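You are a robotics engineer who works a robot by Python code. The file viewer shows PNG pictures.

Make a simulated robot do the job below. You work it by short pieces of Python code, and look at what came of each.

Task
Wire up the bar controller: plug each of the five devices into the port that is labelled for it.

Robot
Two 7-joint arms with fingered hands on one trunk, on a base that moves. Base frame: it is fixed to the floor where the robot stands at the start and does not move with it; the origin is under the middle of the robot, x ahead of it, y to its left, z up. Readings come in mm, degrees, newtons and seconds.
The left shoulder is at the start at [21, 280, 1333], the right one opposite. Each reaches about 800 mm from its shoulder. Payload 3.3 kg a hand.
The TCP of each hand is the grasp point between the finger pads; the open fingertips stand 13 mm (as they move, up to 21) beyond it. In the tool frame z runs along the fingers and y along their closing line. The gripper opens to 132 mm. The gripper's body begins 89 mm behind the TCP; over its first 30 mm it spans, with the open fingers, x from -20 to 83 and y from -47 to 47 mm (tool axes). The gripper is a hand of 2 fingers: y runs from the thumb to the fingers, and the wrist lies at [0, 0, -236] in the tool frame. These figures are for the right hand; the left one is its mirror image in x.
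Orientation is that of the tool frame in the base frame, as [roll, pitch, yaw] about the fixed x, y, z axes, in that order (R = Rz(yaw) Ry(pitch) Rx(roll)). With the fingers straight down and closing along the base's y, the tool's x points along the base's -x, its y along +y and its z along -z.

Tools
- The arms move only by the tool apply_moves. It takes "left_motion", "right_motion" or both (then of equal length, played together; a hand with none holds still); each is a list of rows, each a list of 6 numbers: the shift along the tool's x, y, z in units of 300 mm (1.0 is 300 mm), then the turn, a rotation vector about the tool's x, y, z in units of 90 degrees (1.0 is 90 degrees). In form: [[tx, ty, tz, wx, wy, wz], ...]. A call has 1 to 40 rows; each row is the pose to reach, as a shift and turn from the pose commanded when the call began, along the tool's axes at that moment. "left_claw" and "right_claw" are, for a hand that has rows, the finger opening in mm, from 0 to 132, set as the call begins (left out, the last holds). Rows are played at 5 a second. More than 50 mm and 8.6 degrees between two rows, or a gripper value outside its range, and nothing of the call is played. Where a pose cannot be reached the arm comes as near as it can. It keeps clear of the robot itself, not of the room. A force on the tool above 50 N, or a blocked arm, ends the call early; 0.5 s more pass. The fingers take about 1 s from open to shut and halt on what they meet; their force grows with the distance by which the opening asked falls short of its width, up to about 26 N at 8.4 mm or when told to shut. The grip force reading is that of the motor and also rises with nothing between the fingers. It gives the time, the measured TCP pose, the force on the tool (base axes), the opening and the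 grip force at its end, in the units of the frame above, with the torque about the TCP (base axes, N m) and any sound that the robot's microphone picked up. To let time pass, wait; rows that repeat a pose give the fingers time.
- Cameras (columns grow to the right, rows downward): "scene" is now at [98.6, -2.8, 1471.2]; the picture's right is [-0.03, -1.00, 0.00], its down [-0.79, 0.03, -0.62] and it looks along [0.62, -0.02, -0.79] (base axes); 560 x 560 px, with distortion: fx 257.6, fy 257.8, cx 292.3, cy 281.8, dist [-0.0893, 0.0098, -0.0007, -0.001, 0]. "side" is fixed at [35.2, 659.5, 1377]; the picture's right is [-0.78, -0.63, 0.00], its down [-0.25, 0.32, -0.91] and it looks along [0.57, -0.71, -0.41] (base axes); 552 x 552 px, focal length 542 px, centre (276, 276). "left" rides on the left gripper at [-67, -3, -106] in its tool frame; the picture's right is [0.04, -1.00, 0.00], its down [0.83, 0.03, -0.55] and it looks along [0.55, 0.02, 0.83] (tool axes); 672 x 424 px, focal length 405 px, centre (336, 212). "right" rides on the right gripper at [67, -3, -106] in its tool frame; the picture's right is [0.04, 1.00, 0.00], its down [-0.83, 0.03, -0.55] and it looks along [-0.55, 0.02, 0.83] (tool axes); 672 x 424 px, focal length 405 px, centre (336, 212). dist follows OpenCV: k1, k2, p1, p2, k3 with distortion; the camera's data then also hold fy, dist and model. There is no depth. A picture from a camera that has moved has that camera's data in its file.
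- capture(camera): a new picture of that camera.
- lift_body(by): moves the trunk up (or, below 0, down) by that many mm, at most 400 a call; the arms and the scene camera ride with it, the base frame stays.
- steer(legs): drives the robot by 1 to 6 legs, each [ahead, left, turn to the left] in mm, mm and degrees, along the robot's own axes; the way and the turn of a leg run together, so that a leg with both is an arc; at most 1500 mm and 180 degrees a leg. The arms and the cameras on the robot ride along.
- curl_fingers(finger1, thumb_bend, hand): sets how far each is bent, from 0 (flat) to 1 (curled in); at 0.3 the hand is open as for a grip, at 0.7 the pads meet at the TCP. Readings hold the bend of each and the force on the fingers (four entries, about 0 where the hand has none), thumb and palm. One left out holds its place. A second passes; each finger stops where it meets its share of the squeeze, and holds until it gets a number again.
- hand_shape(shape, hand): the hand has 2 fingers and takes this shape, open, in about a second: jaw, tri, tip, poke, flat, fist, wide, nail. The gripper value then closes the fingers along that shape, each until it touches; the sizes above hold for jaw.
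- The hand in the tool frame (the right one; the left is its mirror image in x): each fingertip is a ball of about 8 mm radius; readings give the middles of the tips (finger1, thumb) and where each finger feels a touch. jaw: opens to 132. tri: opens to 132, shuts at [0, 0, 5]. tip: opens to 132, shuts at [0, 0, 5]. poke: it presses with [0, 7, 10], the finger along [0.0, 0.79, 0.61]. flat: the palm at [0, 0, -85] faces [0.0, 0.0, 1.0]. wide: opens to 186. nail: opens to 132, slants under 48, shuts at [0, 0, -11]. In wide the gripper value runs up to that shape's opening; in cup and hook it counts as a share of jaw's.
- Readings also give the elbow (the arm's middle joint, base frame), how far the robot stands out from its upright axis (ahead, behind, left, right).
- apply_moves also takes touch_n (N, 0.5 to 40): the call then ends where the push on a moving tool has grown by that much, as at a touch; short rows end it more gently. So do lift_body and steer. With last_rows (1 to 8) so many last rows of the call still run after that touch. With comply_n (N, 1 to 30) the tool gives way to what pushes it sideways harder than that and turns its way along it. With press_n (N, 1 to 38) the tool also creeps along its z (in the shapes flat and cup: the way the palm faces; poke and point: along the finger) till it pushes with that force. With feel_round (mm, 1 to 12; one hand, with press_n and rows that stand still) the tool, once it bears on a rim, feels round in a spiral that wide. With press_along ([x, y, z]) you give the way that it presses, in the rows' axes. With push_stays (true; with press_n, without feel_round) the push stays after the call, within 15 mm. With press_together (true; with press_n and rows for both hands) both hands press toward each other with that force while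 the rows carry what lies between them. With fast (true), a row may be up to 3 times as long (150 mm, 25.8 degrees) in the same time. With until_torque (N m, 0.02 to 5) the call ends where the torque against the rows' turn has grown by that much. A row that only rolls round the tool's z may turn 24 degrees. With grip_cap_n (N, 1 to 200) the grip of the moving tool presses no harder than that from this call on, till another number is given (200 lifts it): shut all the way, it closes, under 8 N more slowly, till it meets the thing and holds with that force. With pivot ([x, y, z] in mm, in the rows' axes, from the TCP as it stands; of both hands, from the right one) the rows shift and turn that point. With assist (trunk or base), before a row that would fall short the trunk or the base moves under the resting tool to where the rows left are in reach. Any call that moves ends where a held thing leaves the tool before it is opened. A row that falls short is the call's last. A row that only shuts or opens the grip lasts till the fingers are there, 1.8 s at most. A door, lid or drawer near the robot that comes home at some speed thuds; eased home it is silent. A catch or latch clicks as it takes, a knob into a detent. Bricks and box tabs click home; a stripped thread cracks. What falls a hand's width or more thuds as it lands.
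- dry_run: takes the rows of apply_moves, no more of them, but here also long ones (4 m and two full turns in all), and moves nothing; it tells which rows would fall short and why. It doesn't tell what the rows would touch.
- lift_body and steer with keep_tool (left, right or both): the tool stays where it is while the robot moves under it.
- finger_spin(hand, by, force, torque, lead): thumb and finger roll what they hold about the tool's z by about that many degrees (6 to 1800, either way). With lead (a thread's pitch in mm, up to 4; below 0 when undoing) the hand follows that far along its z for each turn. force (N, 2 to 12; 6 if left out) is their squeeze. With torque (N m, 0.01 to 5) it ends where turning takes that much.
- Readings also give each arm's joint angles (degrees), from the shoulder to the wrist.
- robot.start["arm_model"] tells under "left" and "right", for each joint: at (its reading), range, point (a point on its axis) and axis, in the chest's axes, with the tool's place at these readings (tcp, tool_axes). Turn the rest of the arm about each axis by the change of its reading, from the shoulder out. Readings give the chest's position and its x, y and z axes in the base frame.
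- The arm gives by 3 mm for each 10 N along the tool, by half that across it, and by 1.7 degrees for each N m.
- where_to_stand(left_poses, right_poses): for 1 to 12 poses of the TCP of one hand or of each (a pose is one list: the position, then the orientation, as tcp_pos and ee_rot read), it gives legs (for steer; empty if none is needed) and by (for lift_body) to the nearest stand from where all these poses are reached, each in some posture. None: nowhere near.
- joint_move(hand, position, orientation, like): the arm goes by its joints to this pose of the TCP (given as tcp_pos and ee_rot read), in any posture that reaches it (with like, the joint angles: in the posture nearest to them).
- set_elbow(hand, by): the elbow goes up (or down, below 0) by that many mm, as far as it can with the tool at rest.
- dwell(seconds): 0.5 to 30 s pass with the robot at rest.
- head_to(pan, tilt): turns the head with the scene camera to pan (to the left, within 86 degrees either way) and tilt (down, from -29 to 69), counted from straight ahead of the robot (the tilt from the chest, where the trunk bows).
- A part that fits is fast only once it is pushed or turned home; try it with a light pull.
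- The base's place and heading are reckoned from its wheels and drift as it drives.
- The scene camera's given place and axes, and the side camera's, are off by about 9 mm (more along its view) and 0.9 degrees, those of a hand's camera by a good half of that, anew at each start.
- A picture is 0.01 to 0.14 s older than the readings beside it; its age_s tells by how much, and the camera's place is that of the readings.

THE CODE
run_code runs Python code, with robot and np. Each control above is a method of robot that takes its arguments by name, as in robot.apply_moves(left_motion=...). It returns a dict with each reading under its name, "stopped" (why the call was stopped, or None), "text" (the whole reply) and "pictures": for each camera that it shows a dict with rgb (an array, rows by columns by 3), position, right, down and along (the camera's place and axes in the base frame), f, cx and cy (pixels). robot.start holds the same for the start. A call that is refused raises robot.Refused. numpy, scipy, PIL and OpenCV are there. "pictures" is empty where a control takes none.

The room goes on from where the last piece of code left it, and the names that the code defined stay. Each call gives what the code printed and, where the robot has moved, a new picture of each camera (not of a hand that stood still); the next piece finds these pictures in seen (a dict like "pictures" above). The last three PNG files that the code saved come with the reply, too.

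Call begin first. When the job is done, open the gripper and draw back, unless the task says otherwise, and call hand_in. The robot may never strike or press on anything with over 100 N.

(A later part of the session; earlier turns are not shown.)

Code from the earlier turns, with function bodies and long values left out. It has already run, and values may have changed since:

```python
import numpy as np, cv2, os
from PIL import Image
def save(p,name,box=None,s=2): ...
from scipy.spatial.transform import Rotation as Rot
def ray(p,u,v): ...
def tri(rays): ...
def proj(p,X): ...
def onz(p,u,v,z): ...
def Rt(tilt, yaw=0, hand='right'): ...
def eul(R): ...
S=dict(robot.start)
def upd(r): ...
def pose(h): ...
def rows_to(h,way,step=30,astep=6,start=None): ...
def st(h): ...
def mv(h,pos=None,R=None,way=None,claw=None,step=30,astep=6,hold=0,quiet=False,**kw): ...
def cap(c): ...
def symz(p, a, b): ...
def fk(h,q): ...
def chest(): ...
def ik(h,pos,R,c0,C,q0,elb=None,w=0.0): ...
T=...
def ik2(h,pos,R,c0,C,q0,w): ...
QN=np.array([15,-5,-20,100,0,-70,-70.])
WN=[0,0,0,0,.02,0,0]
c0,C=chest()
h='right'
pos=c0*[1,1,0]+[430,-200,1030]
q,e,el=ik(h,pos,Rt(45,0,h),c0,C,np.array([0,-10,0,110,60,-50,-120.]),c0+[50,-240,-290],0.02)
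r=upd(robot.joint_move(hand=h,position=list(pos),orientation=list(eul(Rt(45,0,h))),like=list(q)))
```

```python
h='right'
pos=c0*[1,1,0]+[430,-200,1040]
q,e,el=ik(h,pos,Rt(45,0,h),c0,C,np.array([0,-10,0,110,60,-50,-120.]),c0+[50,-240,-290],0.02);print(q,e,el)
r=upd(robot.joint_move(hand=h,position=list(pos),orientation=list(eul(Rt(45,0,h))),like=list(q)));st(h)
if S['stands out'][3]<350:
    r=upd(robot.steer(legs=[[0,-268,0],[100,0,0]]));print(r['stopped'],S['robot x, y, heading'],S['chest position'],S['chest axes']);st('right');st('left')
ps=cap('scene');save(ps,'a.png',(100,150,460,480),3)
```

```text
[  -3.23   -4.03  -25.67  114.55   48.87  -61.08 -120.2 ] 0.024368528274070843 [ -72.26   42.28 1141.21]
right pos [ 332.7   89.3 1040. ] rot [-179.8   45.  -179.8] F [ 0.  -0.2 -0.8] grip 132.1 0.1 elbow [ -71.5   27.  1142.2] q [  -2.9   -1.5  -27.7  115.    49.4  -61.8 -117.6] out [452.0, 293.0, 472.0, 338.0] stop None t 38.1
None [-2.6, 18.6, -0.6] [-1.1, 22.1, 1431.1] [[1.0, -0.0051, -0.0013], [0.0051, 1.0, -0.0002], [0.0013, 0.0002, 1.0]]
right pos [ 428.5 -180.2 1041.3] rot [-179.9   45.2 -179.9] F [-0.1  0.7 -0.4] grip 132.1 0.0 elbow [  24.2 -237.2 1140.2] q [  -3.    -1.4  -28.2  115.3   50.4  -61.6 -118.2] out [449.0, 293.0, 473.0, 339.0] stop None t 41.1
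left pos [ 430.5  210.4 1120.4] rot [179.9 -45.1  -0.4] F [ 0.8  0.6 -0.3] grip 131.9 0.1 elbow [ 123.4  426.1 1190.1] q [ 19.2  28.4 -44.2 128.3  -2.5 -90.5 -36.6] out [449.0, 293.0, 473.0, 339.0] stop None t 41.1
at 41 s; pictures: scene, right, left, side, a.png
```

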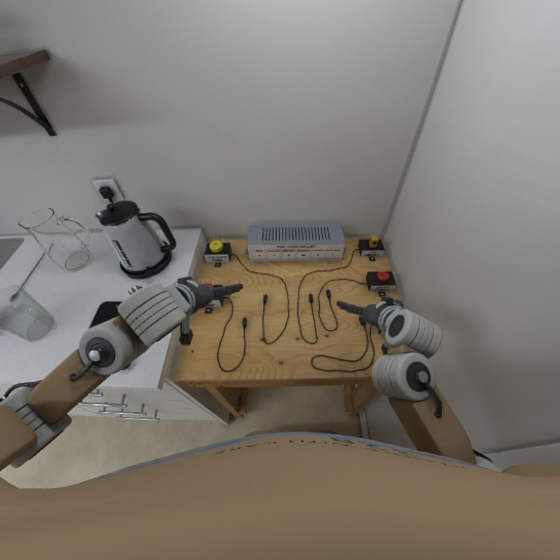

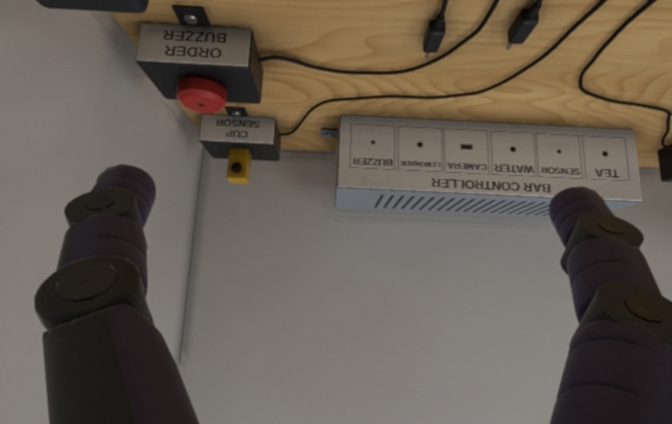

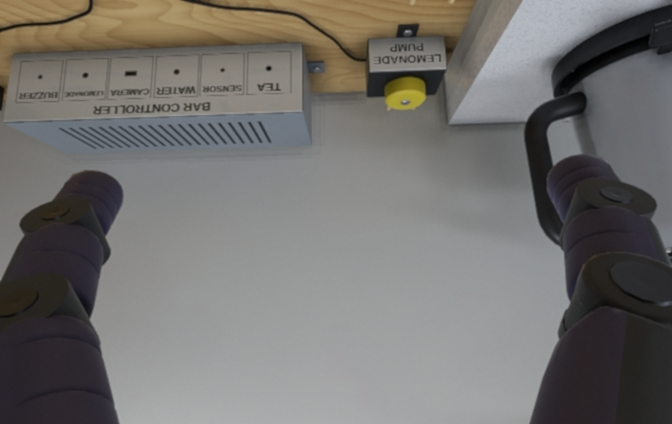

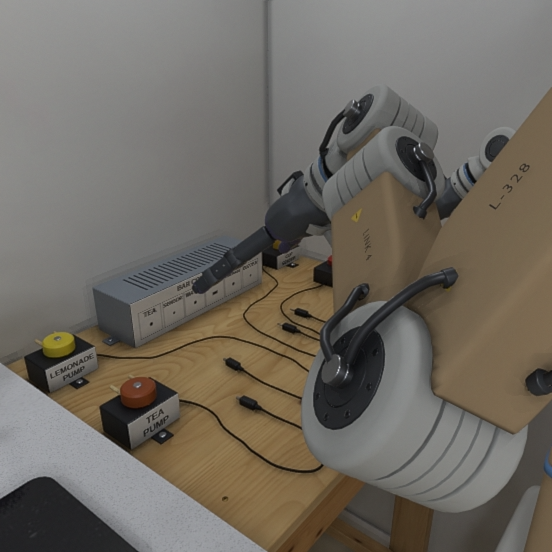

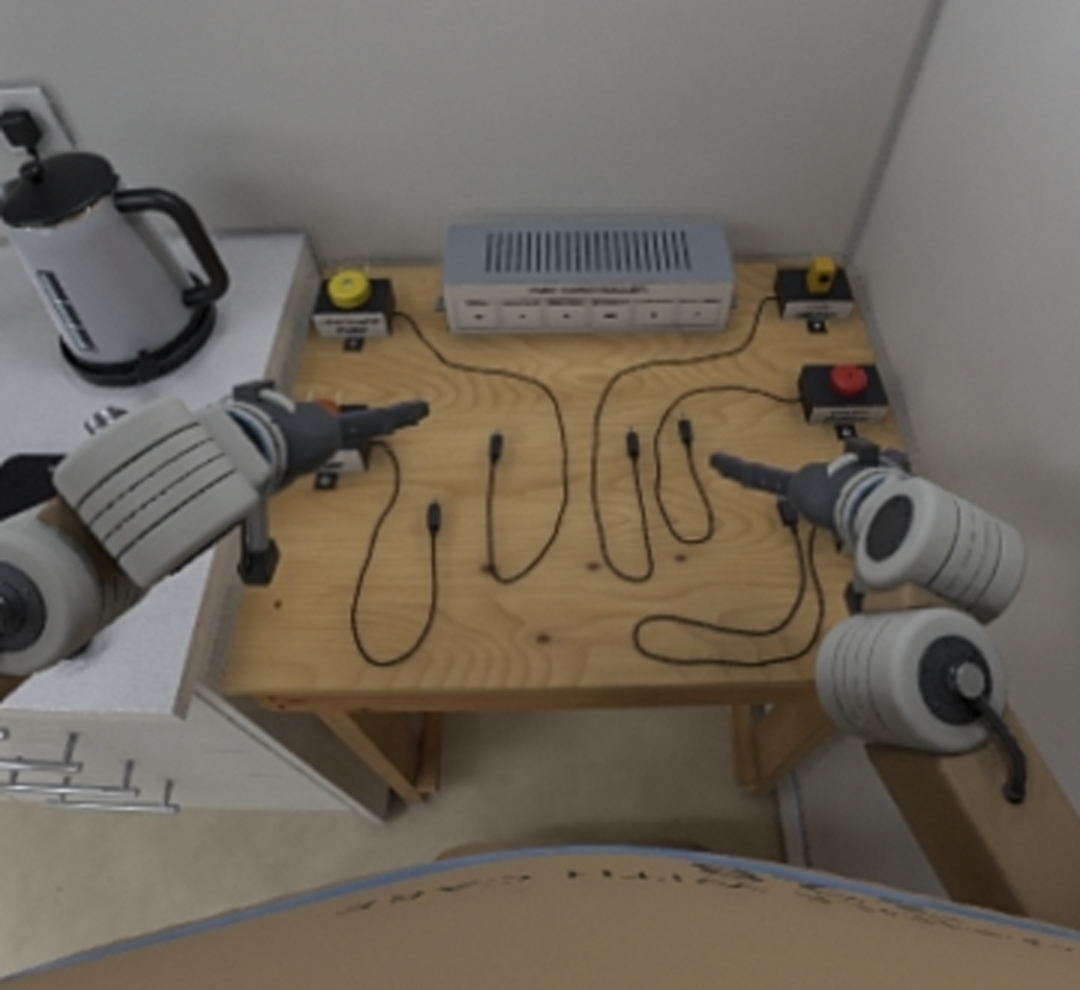

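```python
def sc(u,v,z): return onz(ps,u/3+100,v/3+150,z)
print('legs',sc(432,797,0),sc(742,788,0),'skirt',sc(782,850,0),'knot1',sc(543,638,872),'edge',sc(540,688,872),sc(222,694,872))
print('base',sc(437,858,232))
r=upd(robot.steer(legs=[[80,0,0]],touch_n=10));print(r['stopped'],S['robot x, y, heading'],S['chest position'])
ps=cap('scene');save(ps,'a.png',(100,150,460,480),3)
```

```text
legs [366.11 290.79   0.  ] [ 377.82 -291.88    0.  ] skirt [ 268.82 -352.8     0.  ] knot1 [352.25  51.63 872.  ] edge [305.83  53.39 872.  ] [296.93 341.04 872.  ]
base [237.07 235.08 232.  ]
None [73.4, 18.2, 0.1] [80.3, 21.2, 1431.3]
at 43 s; pictures: scene, right, left, side, a.png
```

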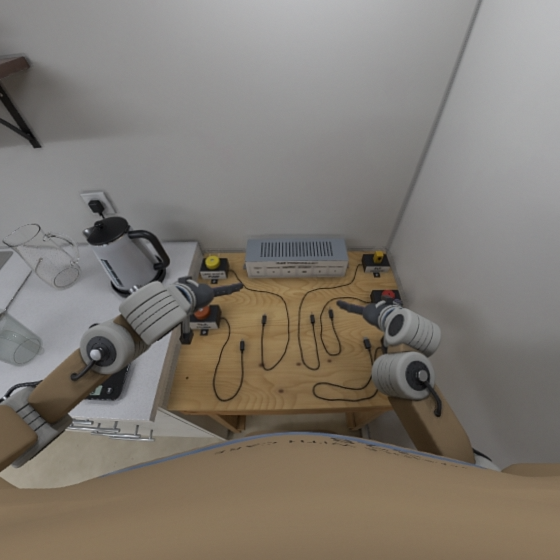

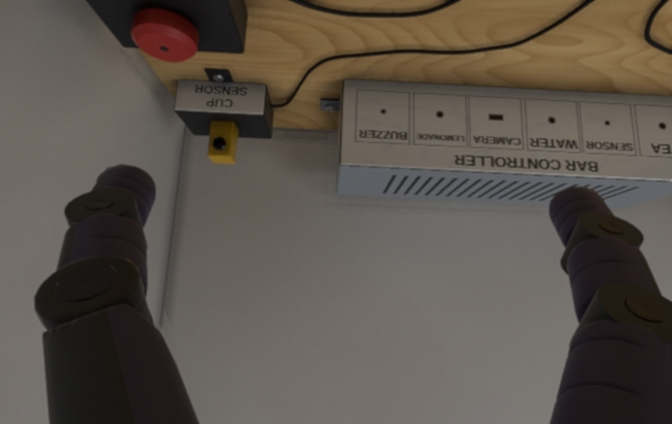

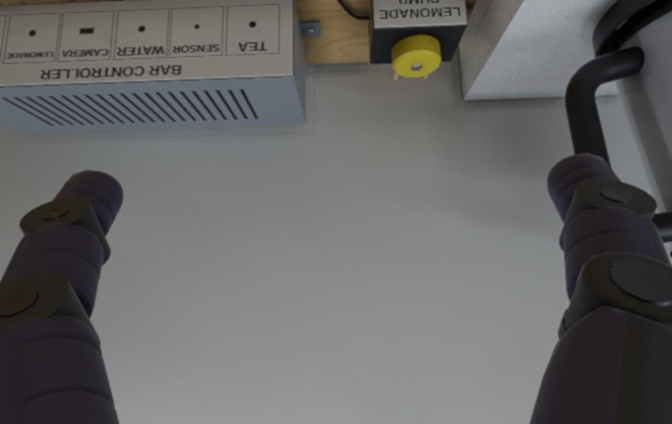

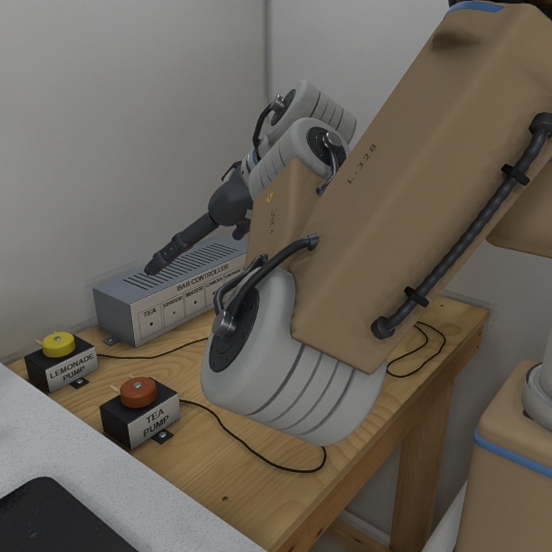

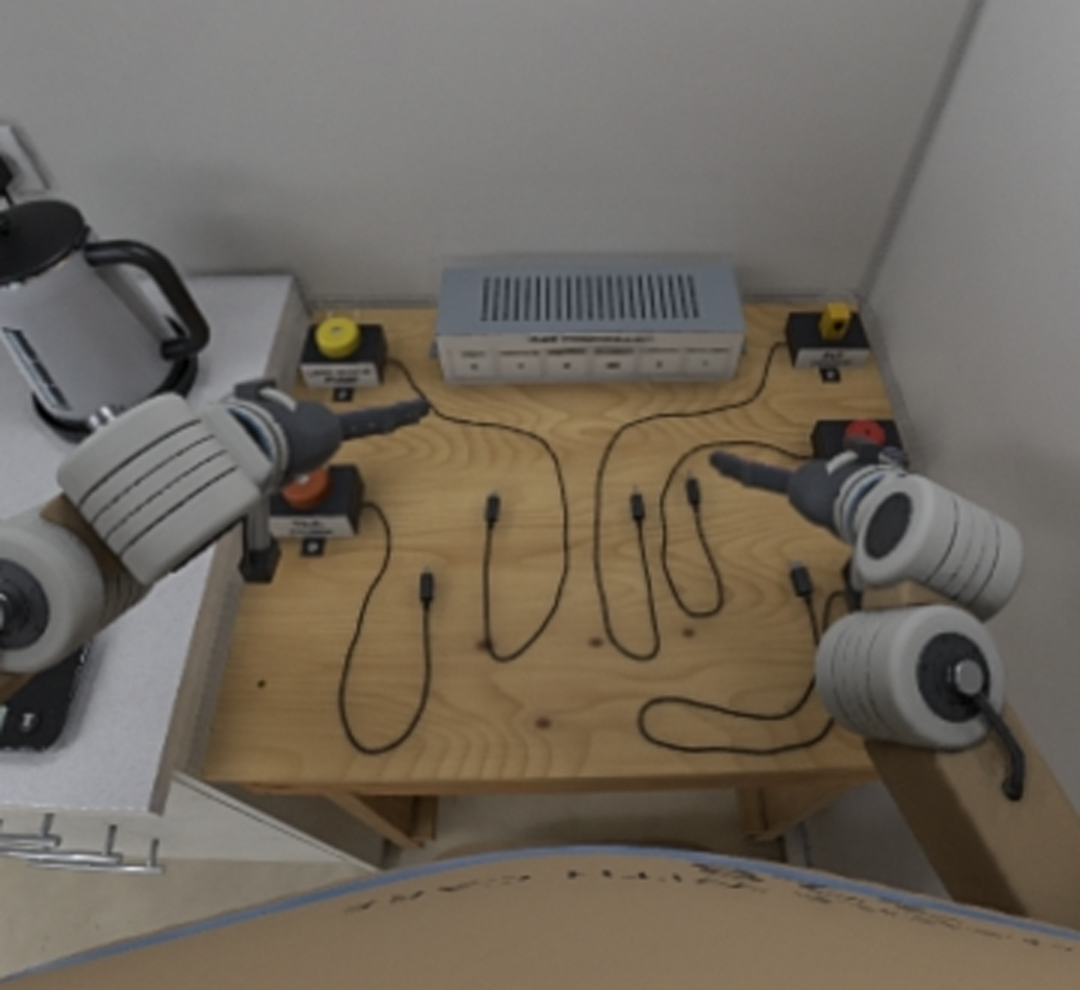

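```python
r=upd(robot.lift_body(by=-30));print(r['stopped'])
r=upd(robot.steer(legs=[[82,0,0]],touch_n=10));print(r['stopped'],S['robot x, y, heading'],S['chest position'],S['chest axes']);st('right');st('left')
```

```text
the arm was blocked (right forearm on something outside, right, 1.12 m up); the commanded pose is now the measured one
None [154.0, 18.4, -0.4] [163.3, 20.7, 1400.6] [[1.0, -0.0058, -0.004], [0.0058, 1.0, -0.0004], [0.004, 0.0004, 1.0]]
right pos [ 592.5 -181.5 1009.9] rot [179.6  45.2 179.4] F [-0.6  0.3 -0.3] grip 132.1 0.0 elbow [ 225.1 -319.3 1121.9] q [  5.4  15.5 -45.6 114.8  53.5 -66.9 -96.3] out [451.0, 296.0, 460.0, 404.0] stop None t 46.9
left pos [ 593.6  208.4 1090.2] rot [179.9 -45.   -0.2] F [-0.5  0.5 -0.4] grip 131.9 0.1 elbow [ 280.8  406.2 1150. ] q [ 16.4  25.2 -37.9 128.1 -12.7 -90.6 -32.8] out [451.0, 296.0, 460.0, 404.0] stop None t 46.9
at 47 s; pictures: scene, right, left, side
```

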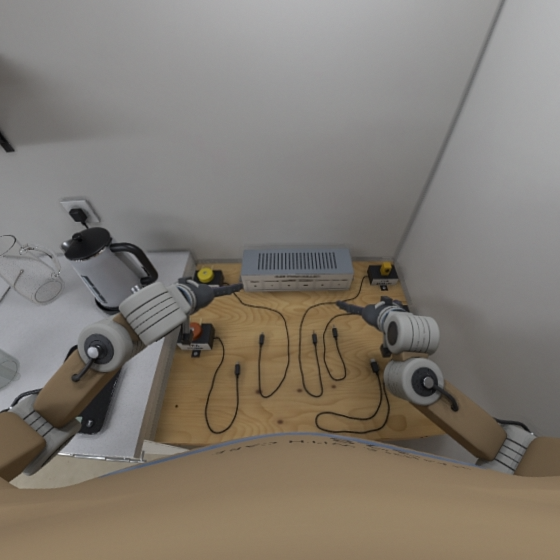

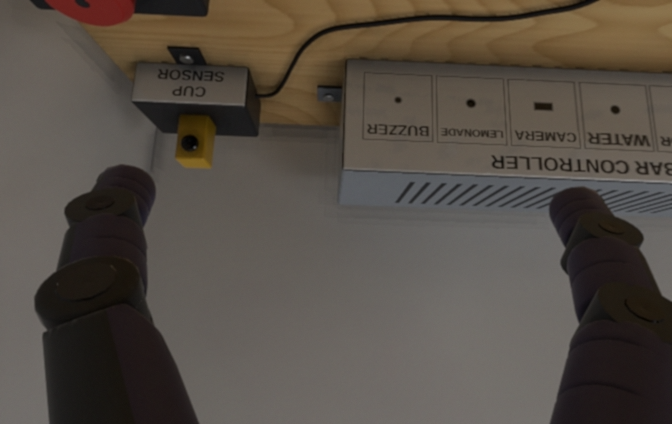

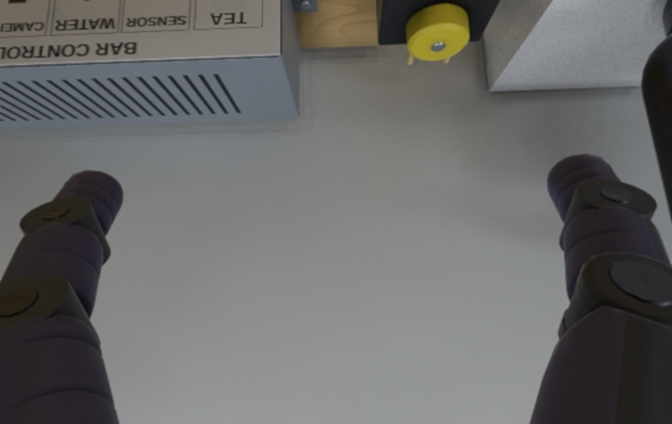

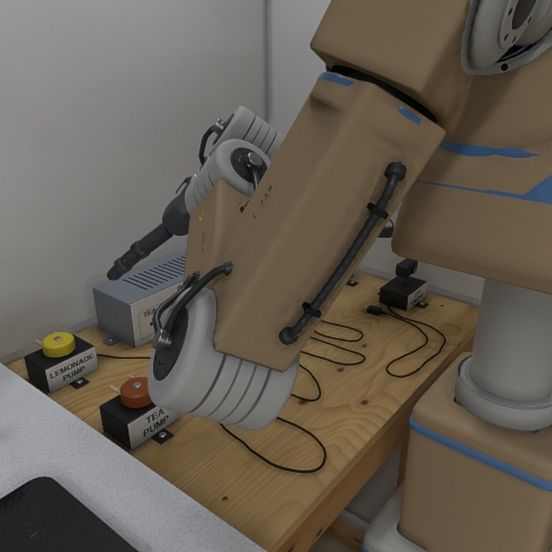

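```python
r=upd(robot.set_elbow(hand='right',by=-14));st('right');print(r['text'][-300:])
```

```text
right pos [ 592.2 -181.8 1010. ] rot [179.6  45.2 179.3] F [0.2 0.1 0.3] grip 132.1 0.1 elbow [ 225.1 -319.3 1121.9] q [  5.5  15.4 -45.5 114.6  53.3 -66.9 -96.2] out [451.0, 296.0, 459.0, 404.0] stop None t 47.3
121.9]
trunk travel left (down, up): [-684.0, 77.0]
robot x, y, heading: [153.9, 18.4, -0.4]
stands out: [451.0, 296.0, 459.0, 404.0]
chest position: [162.1, 20.0, 1402.2]
chest axes: [[1.0, -0.0058, -0.0033], [0.0058, 1.0, -0.0002], [0.0033, 0.0001, 1.0]]
head pan, tilt: [0.0, 52.0]
stops so far: 1
at 47 s; pictures: scene, side
```

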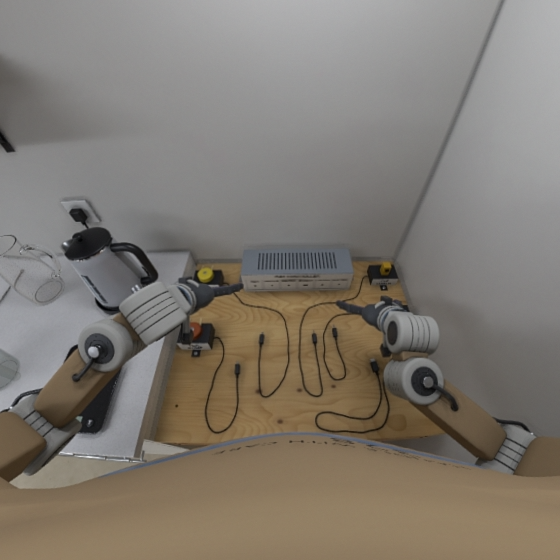

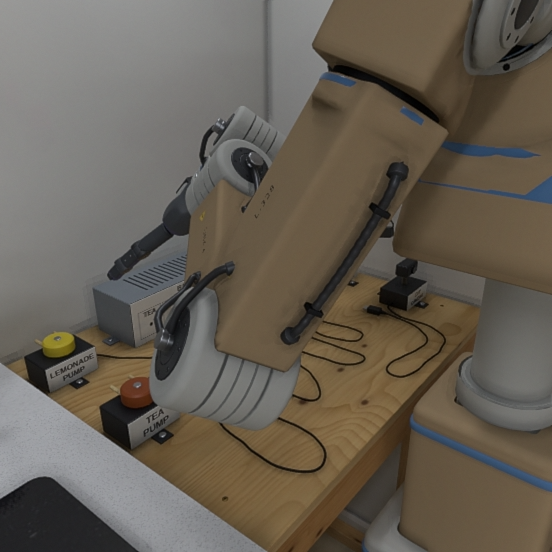

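```python
print(r['text'][:150]); print([l for l in r['text'].split('\n') if ':' not in l or 'elbow' in l])
c0,C=chest();h='right'
p,R=pose(h)
q,e,el=ik(h,p,R,c0,C,np.array(S['right_joint angles']),np.array([180,-210,1110.]),0.02);print(q,e,el)
r=upd(robot.joint_move(hand=h,position=list(p),orientation=list(eul(R)),like=list(q)));st(h)
```

```text
time: 47.3
left_tcp_pos: [593.4, 208.0, 1090.2]
left_ee_rot: [-180.0, -45.0, -0.2]
left_wrist_force: [0.0, 0.4, -0.7]
left_torque: [0.0, 0.02, -0.03]

['left_elbow: [280.8, 406.2, 1150.0]', 'right_elbow: [225.1, -319.3, 1121.9]']
[  -4.62   -7.67  -21.96  114.42   45.81  -59.57 -122.26] 0.00012373989584906248 [ 179.82 -210.91 1114.9 ]
right pos [ 591.9 -180.7 1010. ] rot [179.4  45.1 178.9] F [ 0.2  0.  -0.5] grip 132.1 0.1 elbow [ 182.2 -222.4 1114.1] q [  -4.3   -5.8  -24.4  115.3   48.7  -60.4 -121.8] out [450.0, 296.0, 459.0, 336.0] stop None t 48.7
at 49 s; pictures: scene, side
```

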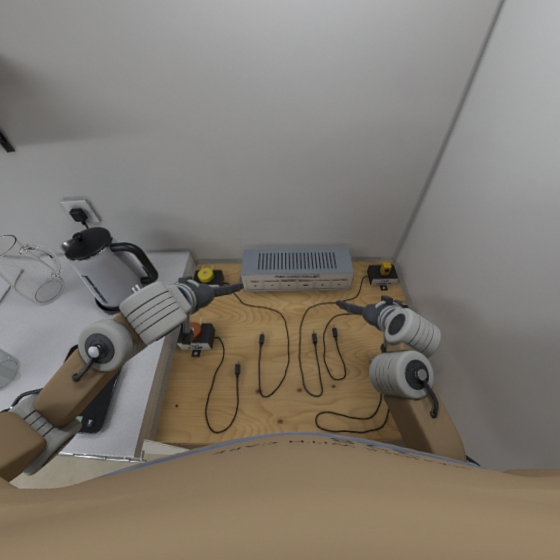

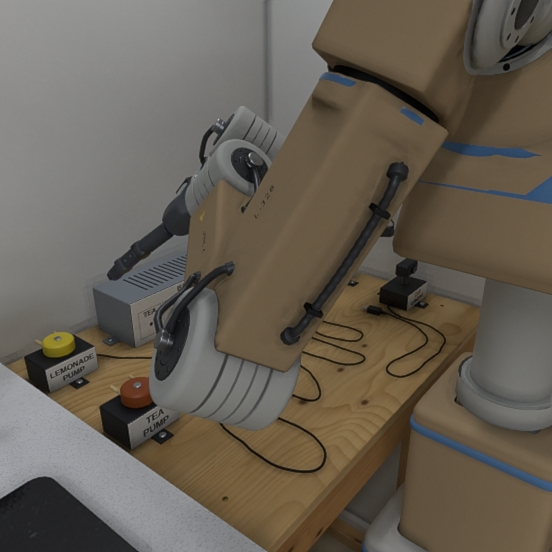

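```python
class Stop(Exception): pass
def chk(r):
    if r['stopped']: raise Stop(r['stopped'])
    return r
def jm(h,pos,R,elb=None,q5=None,quiet=False):
    c0,C=chest();q0=np.array(S[h+'_joint angles'],float)
    if elb is not None: q,e,el=ik(h,pos,R,c0,C,q0,np.array(elb,float),0.02)
    else:
        if q5 is not None:q0[4]=q5
        q,e,el=ik2(h,pos,R,c0,C,q0,[.002,.002,.002,.002,.02,.002,.002])
    assert e<5,('ik',e,q)
    # joint-space path check
    qa=np.array(S[h+'_joint angles'],float);ys=[];zs=[]
    for t in np.linspace(0,1,15):
        a,b,c=fk(h,qa+(q-qa)*t);ys.append((C@c[3]+c0)[1]);zs.append((C@a+c0)[2])
    if not quiet:print('plan q',q,'elbow',el,'min elbow y',round(min(ys)),'min tcp z',round(min(zs)))
    if h=='right': assert min(ys)>-295
    r=upd(robot.joint_move(hand=h,position=[float(x) for x in pos],orientation=[float(x) for x in eul(R)],like=[float(x) for x in q]))
    if not quiet:st(h)
    return chk(r)
def worst(pos,R):
    c0,C=chest();sh=C@np.array([16.3,-280,1])+c0;w=np.array(pos)-236*R[:,2]
    d=np.linalg.norm(w-sh);u=(w-sh)/d;a,b=292,270
    t=(a*a-b*b+d*d)/(2*d);rad=np.sqrt(max(0,a*a-t*t))
    return round((sh+u*t)[1]-rad*np.sqrt(1-u[1]**2)),round(d)
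print(worst([720,-40,1110],Rt(40)))
jm('right',[720,-40,1110],Rt(40),elb=[380,-190,1200])
```

```text
(-284, 463)
plan q [ 42.01  -9.87 -47.21  76.34  44.14 -82.73 -86.38] elbow [ 380.69 -190.66 1205.59] min elbow y -219 min tcp z 1013
right pos [ 719.9  -39.9 1109.5] rot [ 180.    40.2 -179.8] F [-0.1 -0.5 -0.9] grip 132.1 0.0 elbow [ 380.  -192.6 1201.7] q [ 42.   -9.2 -48.8  77.9  46.7 -83.6 -87.7] out [578.0, 296.0, 461.0, 338.0] stop None t 51.4
at 51 s; pictures: scene, right, side
```

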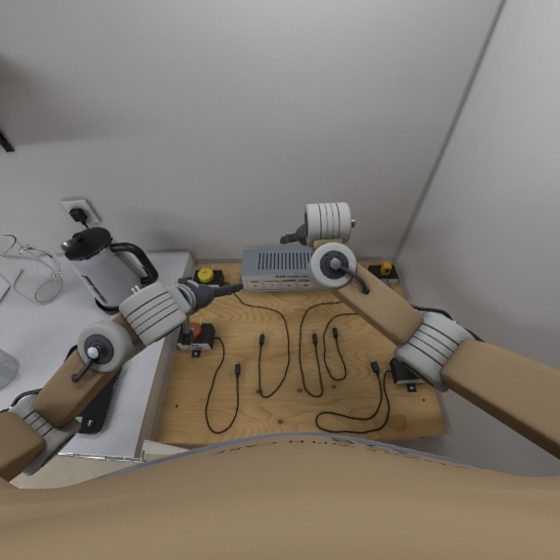

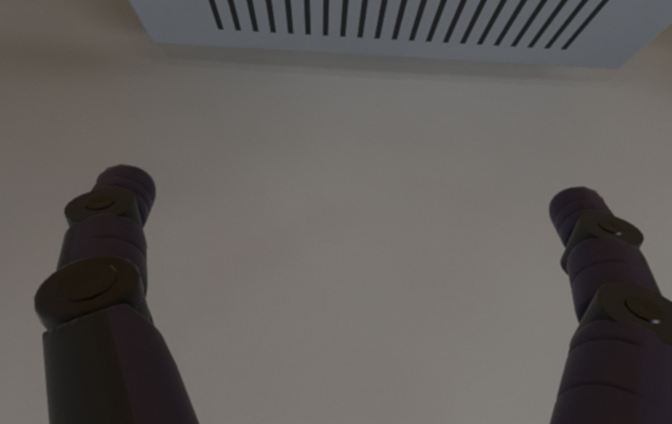

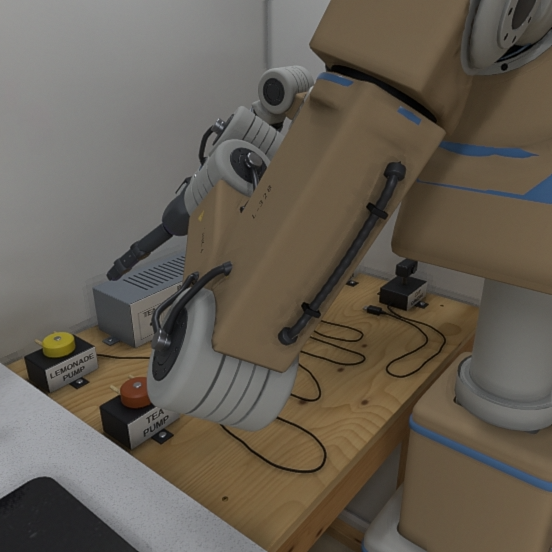

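```python
r=upd(robot.lift_body(by=-70));st('right');st('left');chk(r)
print(S['chest position'])
r=upd(robot.hand_shape(shape='nail',hand='left'));chk(r)
r=mv('left',[590,170,1000],Rt(25,0,'left'),claw=30,hold=2);chk(r)
print(S['left_fingertips'],S['left_bend'])
pl=cap('left');save(pl,'a.png',None,2)
```

```text
right pos [ 720.   -39.8 1040.2] rot [-179.9   40.2 -179.8] F [-0.8 -0.2  0.7] grip 132.1 0.0 elbow [ 389.2 -225.7 1129.6] q [ 42.7  -3.4 -46.5  82.8  10.3 -86.4 -54. ] out [578.0, 296.0, 452.0, 340.0] stop None t 52.8
left pos [ 593.4  208.4 1019.6] rot [179.9 -45.   -0.2] F [ 0.1  0.1 -0.6] grip 131.9 0.1 elbow [ 273.6  401.3 1074.3] q [ 15.1  23.4 -34.5 128.3 -18.2 -90.8 -30.9] out [578.0, 296.0, 452.0, 340.0] stop None t 52.8
[164.2, 20.3, 1332.0]
left pos [ 590.   166.9 1000.5] rot [179.8 -25.    0.3] F [ 0.1 -0.1  0.7] grip 44.6 0.1 elbow [ 295.7  281.8 1065.1] q [  18.4   -0.9  -23.5  114.2  -12.  -108.5  -54.8] out [577.0, 296.0, 338.0, 341.0] stop None t 55.4
[[-0.5, 23.9, -10.1], [0.1, -31.7, -8.4]] [0.65, 0.96]
at 56 s; pictures: scene, right, left, side, a.png
```

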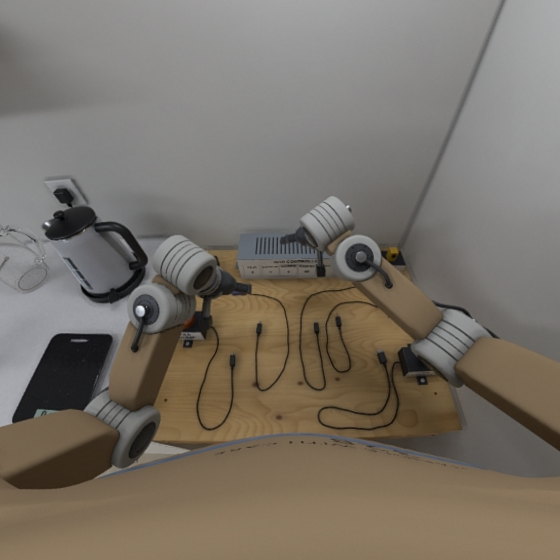

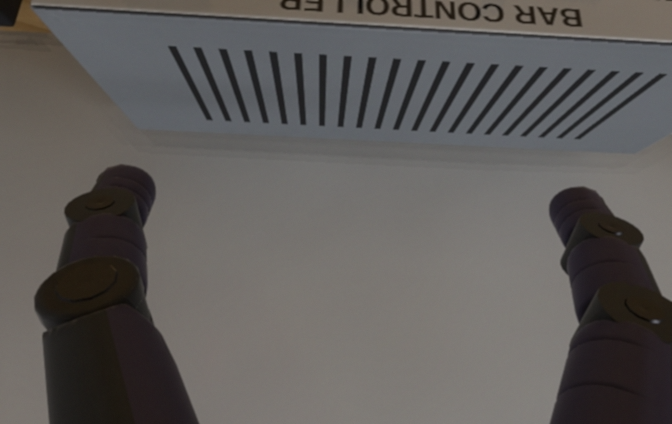

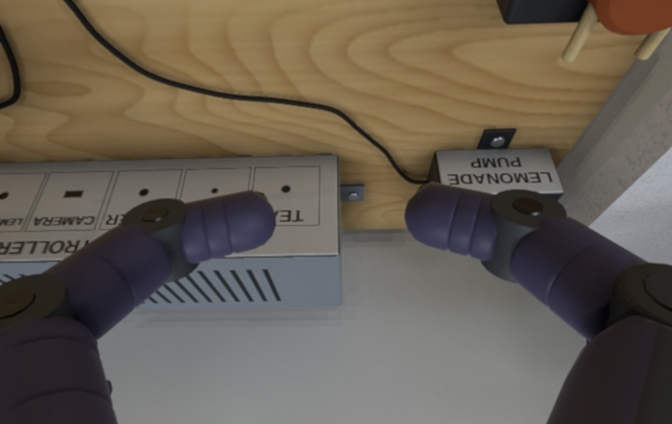

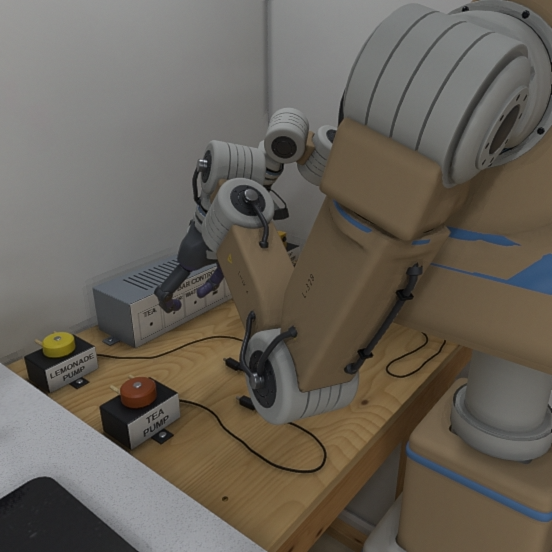

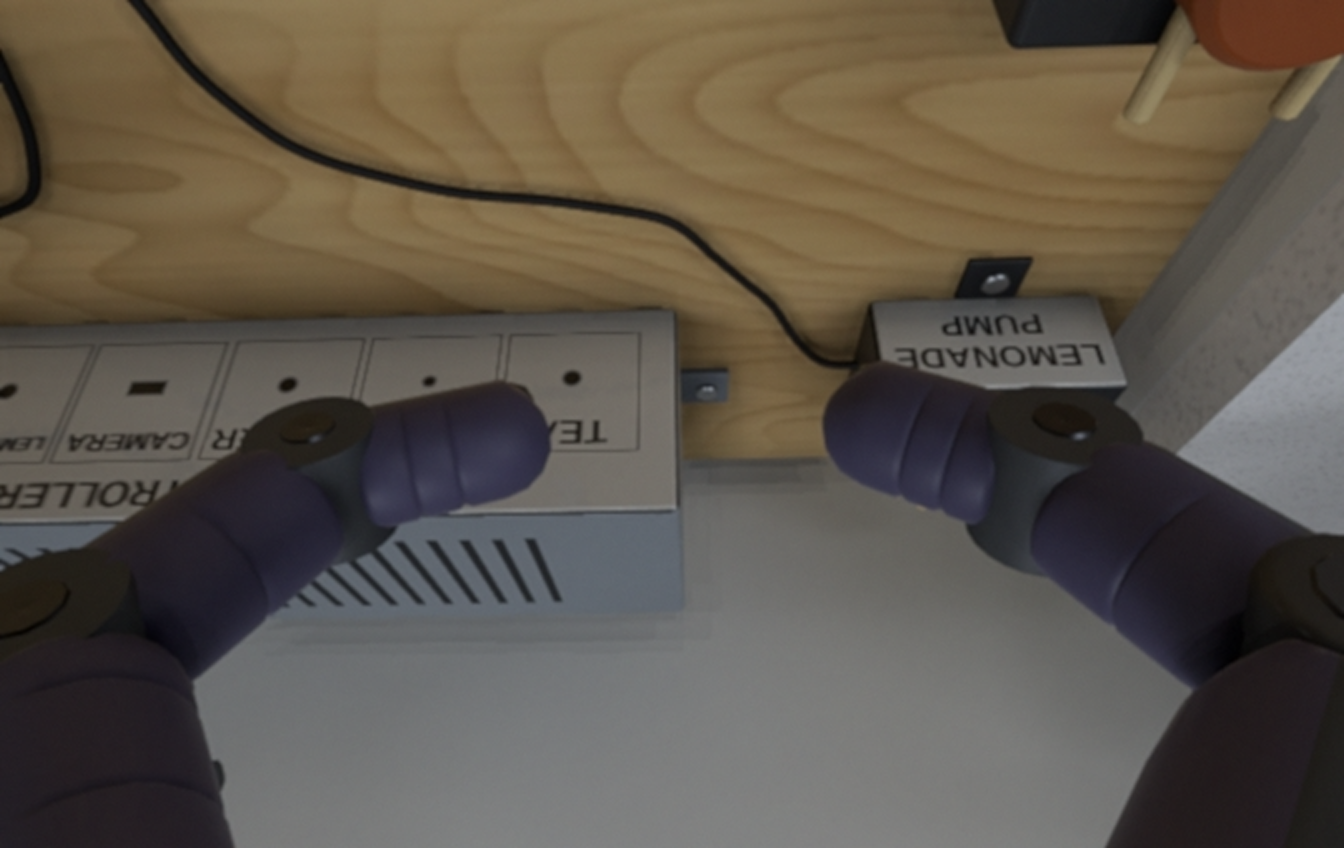

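```python
jm('right',[640,-170,1020],Rt(35),elb=[230,-200,1060])
r=upd(robot.hand_shape(shape='jaw',hand='left'));chk(r)
LV=[]
def snap(h,store=None):
    r=upd(robot.capture(camera=h)) if False else robot.capture(camera=h)
    p=r['pictures'][h]
    if h+'_tcp_pos' in r: upd(r)
    p['tcp'],p['R']=pose(h)
    if store is not None: store.append(p)
    return p
chk(mv('left',[650,110,935],Rt(25,0,'left'),claw=100,hold=2))
pl=snap('left',LV);save(pl['rgb'][::-1,::-1],'a.png',None,2)
print(robot.capture(camera='left').keys())
```

```text
plan q [ 20.55  -6.94  -1.94 110.3  -50.9  -99.   -39.58] elbow [ 305.73 -224.46 1071.18] min elbow y -224 min tcp z 1020
right pos [ 640.1 -170.4 1020.5] rot [-179.9   35.1  180. ] F [-1.   0.3  0.8] grip 132.1 0.1 elbow [ 303.9 -226.1 1068.2] q [ 19.9  -6.   -4.  111.6 -47.  -99.2 -41.4] out [498.0, 296.0, 337.0, 337.0] stop None t 57.9
left pos [650.3 111.2 935.8] rot [-180.   -25.    -0.2] F [-0.4  0.  -0.3] grip 97.8 0.1 elbow [ 341.   271.5 1090.9] q [ 28.7  -2.2 -33.5  85.6 -10.9 -89.7 -45.4] out [505.0, 296.0, 340.0, 338.0] stop None t 60.7
dict_keys(['stopped', 'text', 'taken', 'pictures'])
at 61 s; pictures: scene, right, left, side, a.png
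```

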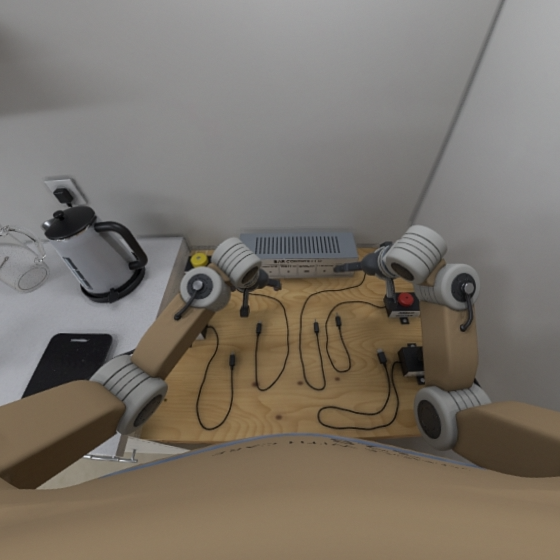

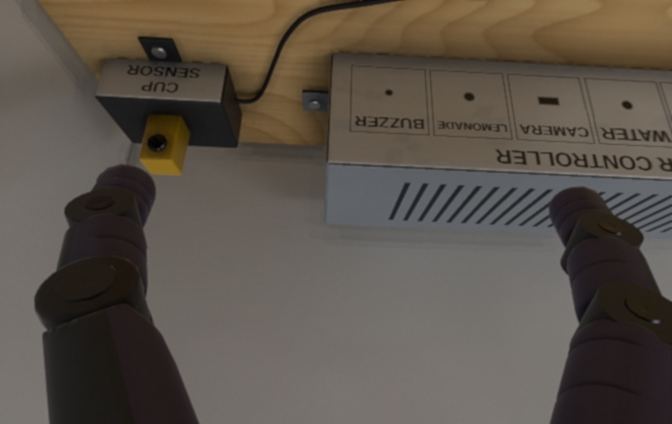

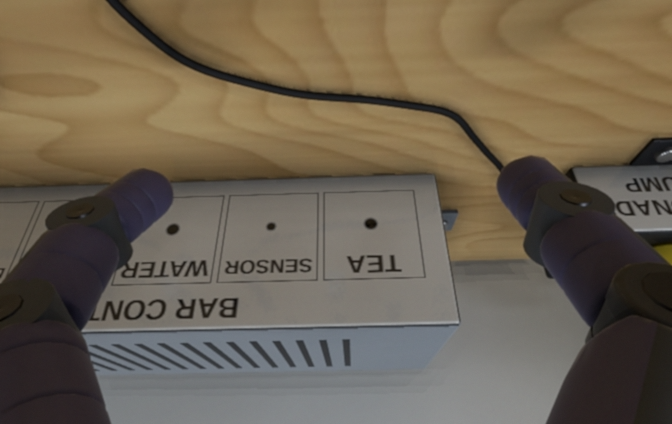

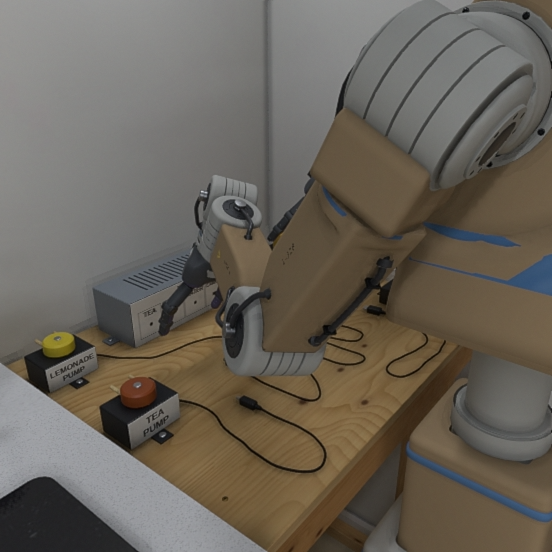

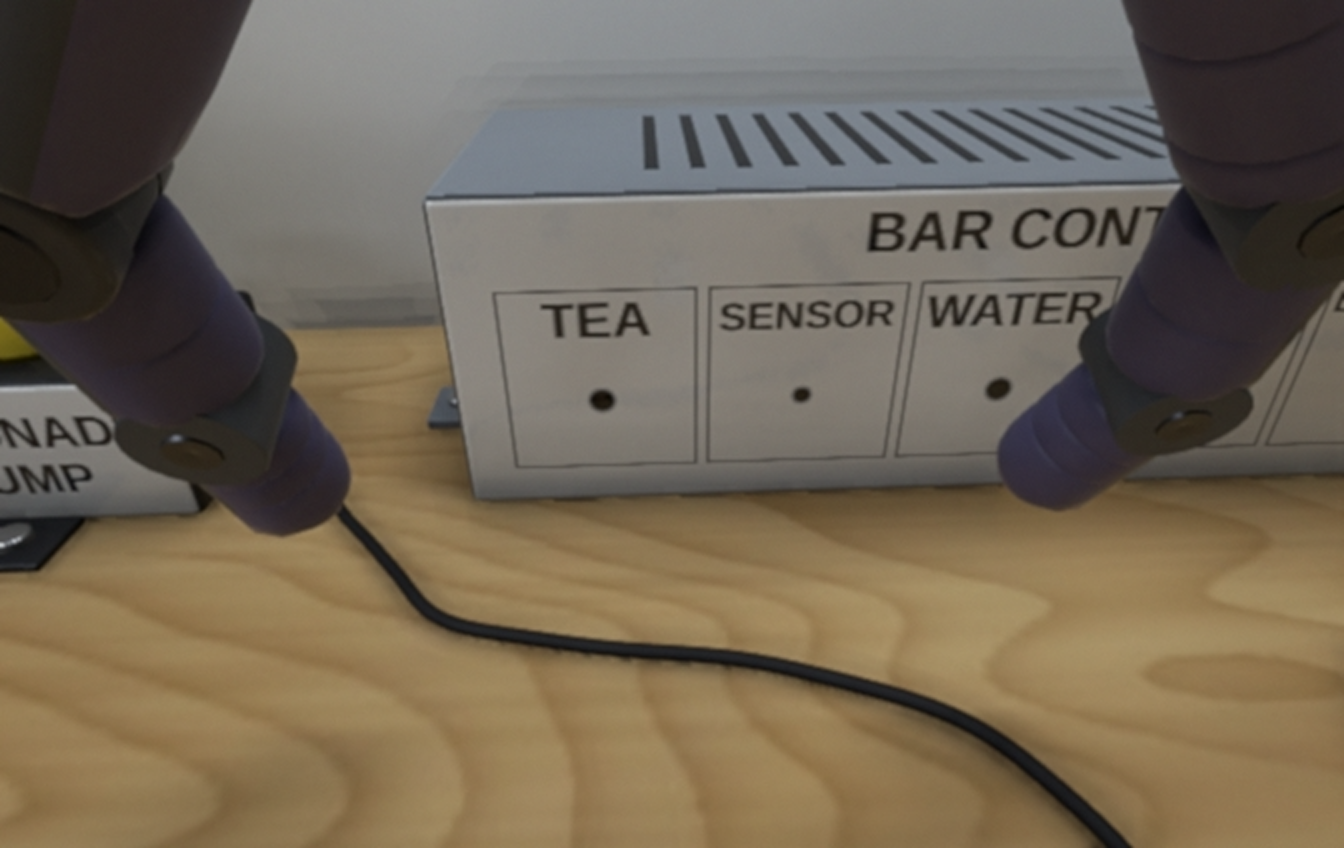

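```python
def Rr(tilt,yaw,roll,h): return Rot.from_euler('x',roll,degrees=True).as_matrix()@Rt(tilt,yaw,h)
for pos,a in [([680,120,915],(30,0,0)),([650,60,930],(30,-25,0)),([660,150,960],(12,-10,0)),([620,110,935],(38,0,-15)),([640,110,950],(25,15,0)),([600,90,940],(25,-15,-15))]:
    R=Rr(*a,'left')
    d=robot.dry_run(left_motion=rows_to('left',[(pos,R)]))
    if 'every row is in reach' not in d['text']: print(pos,d['text']);continue
    chk(mv('left',pos,R,hold=3));snap('left',LV)
def sheet(ims,name,cols=2,s=1):
    ims=[cv2.resize(np.ascontiguousarray(i),None,fx=s,fy=s,interpolation=cv2.INTER_CUBIC) for i in ims]
    while len(ims)%cols: ims.append(np.zeros_like(ims[0]))
    Image.fromarray(np.vstack([np.hstack(ims[i:i+cols]) for i in range(0,len(ims),cols)])).save(name)
sheet([p['rgb'] for p in LV],'a.png')
```

```text
left pos [680.3 120.7 914.8] rot [-179.7  -29.8   -0.2] F [ 0.5 -0.4  0.7] grip 97.9 0.0 elbow [ 351.4  288.9 1093.1] q [ 31.3   1.6 -39.   78.8  -8.4 -78.7 -42.7] out [536.0, 296.0, 345.0, 338.0] stop None t 61.8
left pos [649.3  58.8 929.6] rot [-179.9  -30.2  -25.3] F [0.  0.1 0.3] grip 97.9 0.0 elbow [ 328.1  266.5 1083.7] q [ 26.2  -4.3 -28.   84.1 -27.4 -77.2 -57.1] out [532.0, 296.0, 336.0, 338.0] stop None t 63.5
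left pos [660.1 150.9 960.2] rot [179.9 -12.   -9.9] F [-0.5  0.9 -0.8] grip 97.9 0.0 elbow [ 370.7  233.8 1120.2] q [  36.3  -11.8   -4.2   75.1  -35.1 -102.2  -56.3] out [523.0, 296.0, 341.0, 338.0] stop None t 65.4
left pos [620.2 109.7 934.3] rot [160.9 -36.6  11.9] F [ 0.9  0.  -0.3] grip 97.9 0.0 elbow [ 272.   330.  1061.1] q [ 14.2  10.  -38.4 104.3  -2.5 -71.2 -39.2] out [498.0, 296.0, 377.0, 337.0] stop None t 67.6
left pos [639.6 109.9 949.9] rot [-179.6  -24.7   14.7] F [ 0.3 -0.7 -0.1] grip 97.9 0.1 elbow [ 357.6  272.5 1100.6] q [ 33.3  -1.8 -44.4  85.    1.9 -97.3 -34.3] out [510.0, 296.0, 342.0, 338.0] stop None t 69.2
left pos [601.1  90.8 939.9] rot [163.5 -28.2  -7.4] F [ 0.6 -0.7 -0.2] grip 97.9 0.1 elbow [ 303.3  257.4 1070.3] q [ 19.7  -7.9  -4.1  94.9 -77.9 -78.4 -15.8] out [498.0, 296.0, 339.0, 337.0] stop None t 72.0
at 72 s; pictures: scene, left, side, a.png
```

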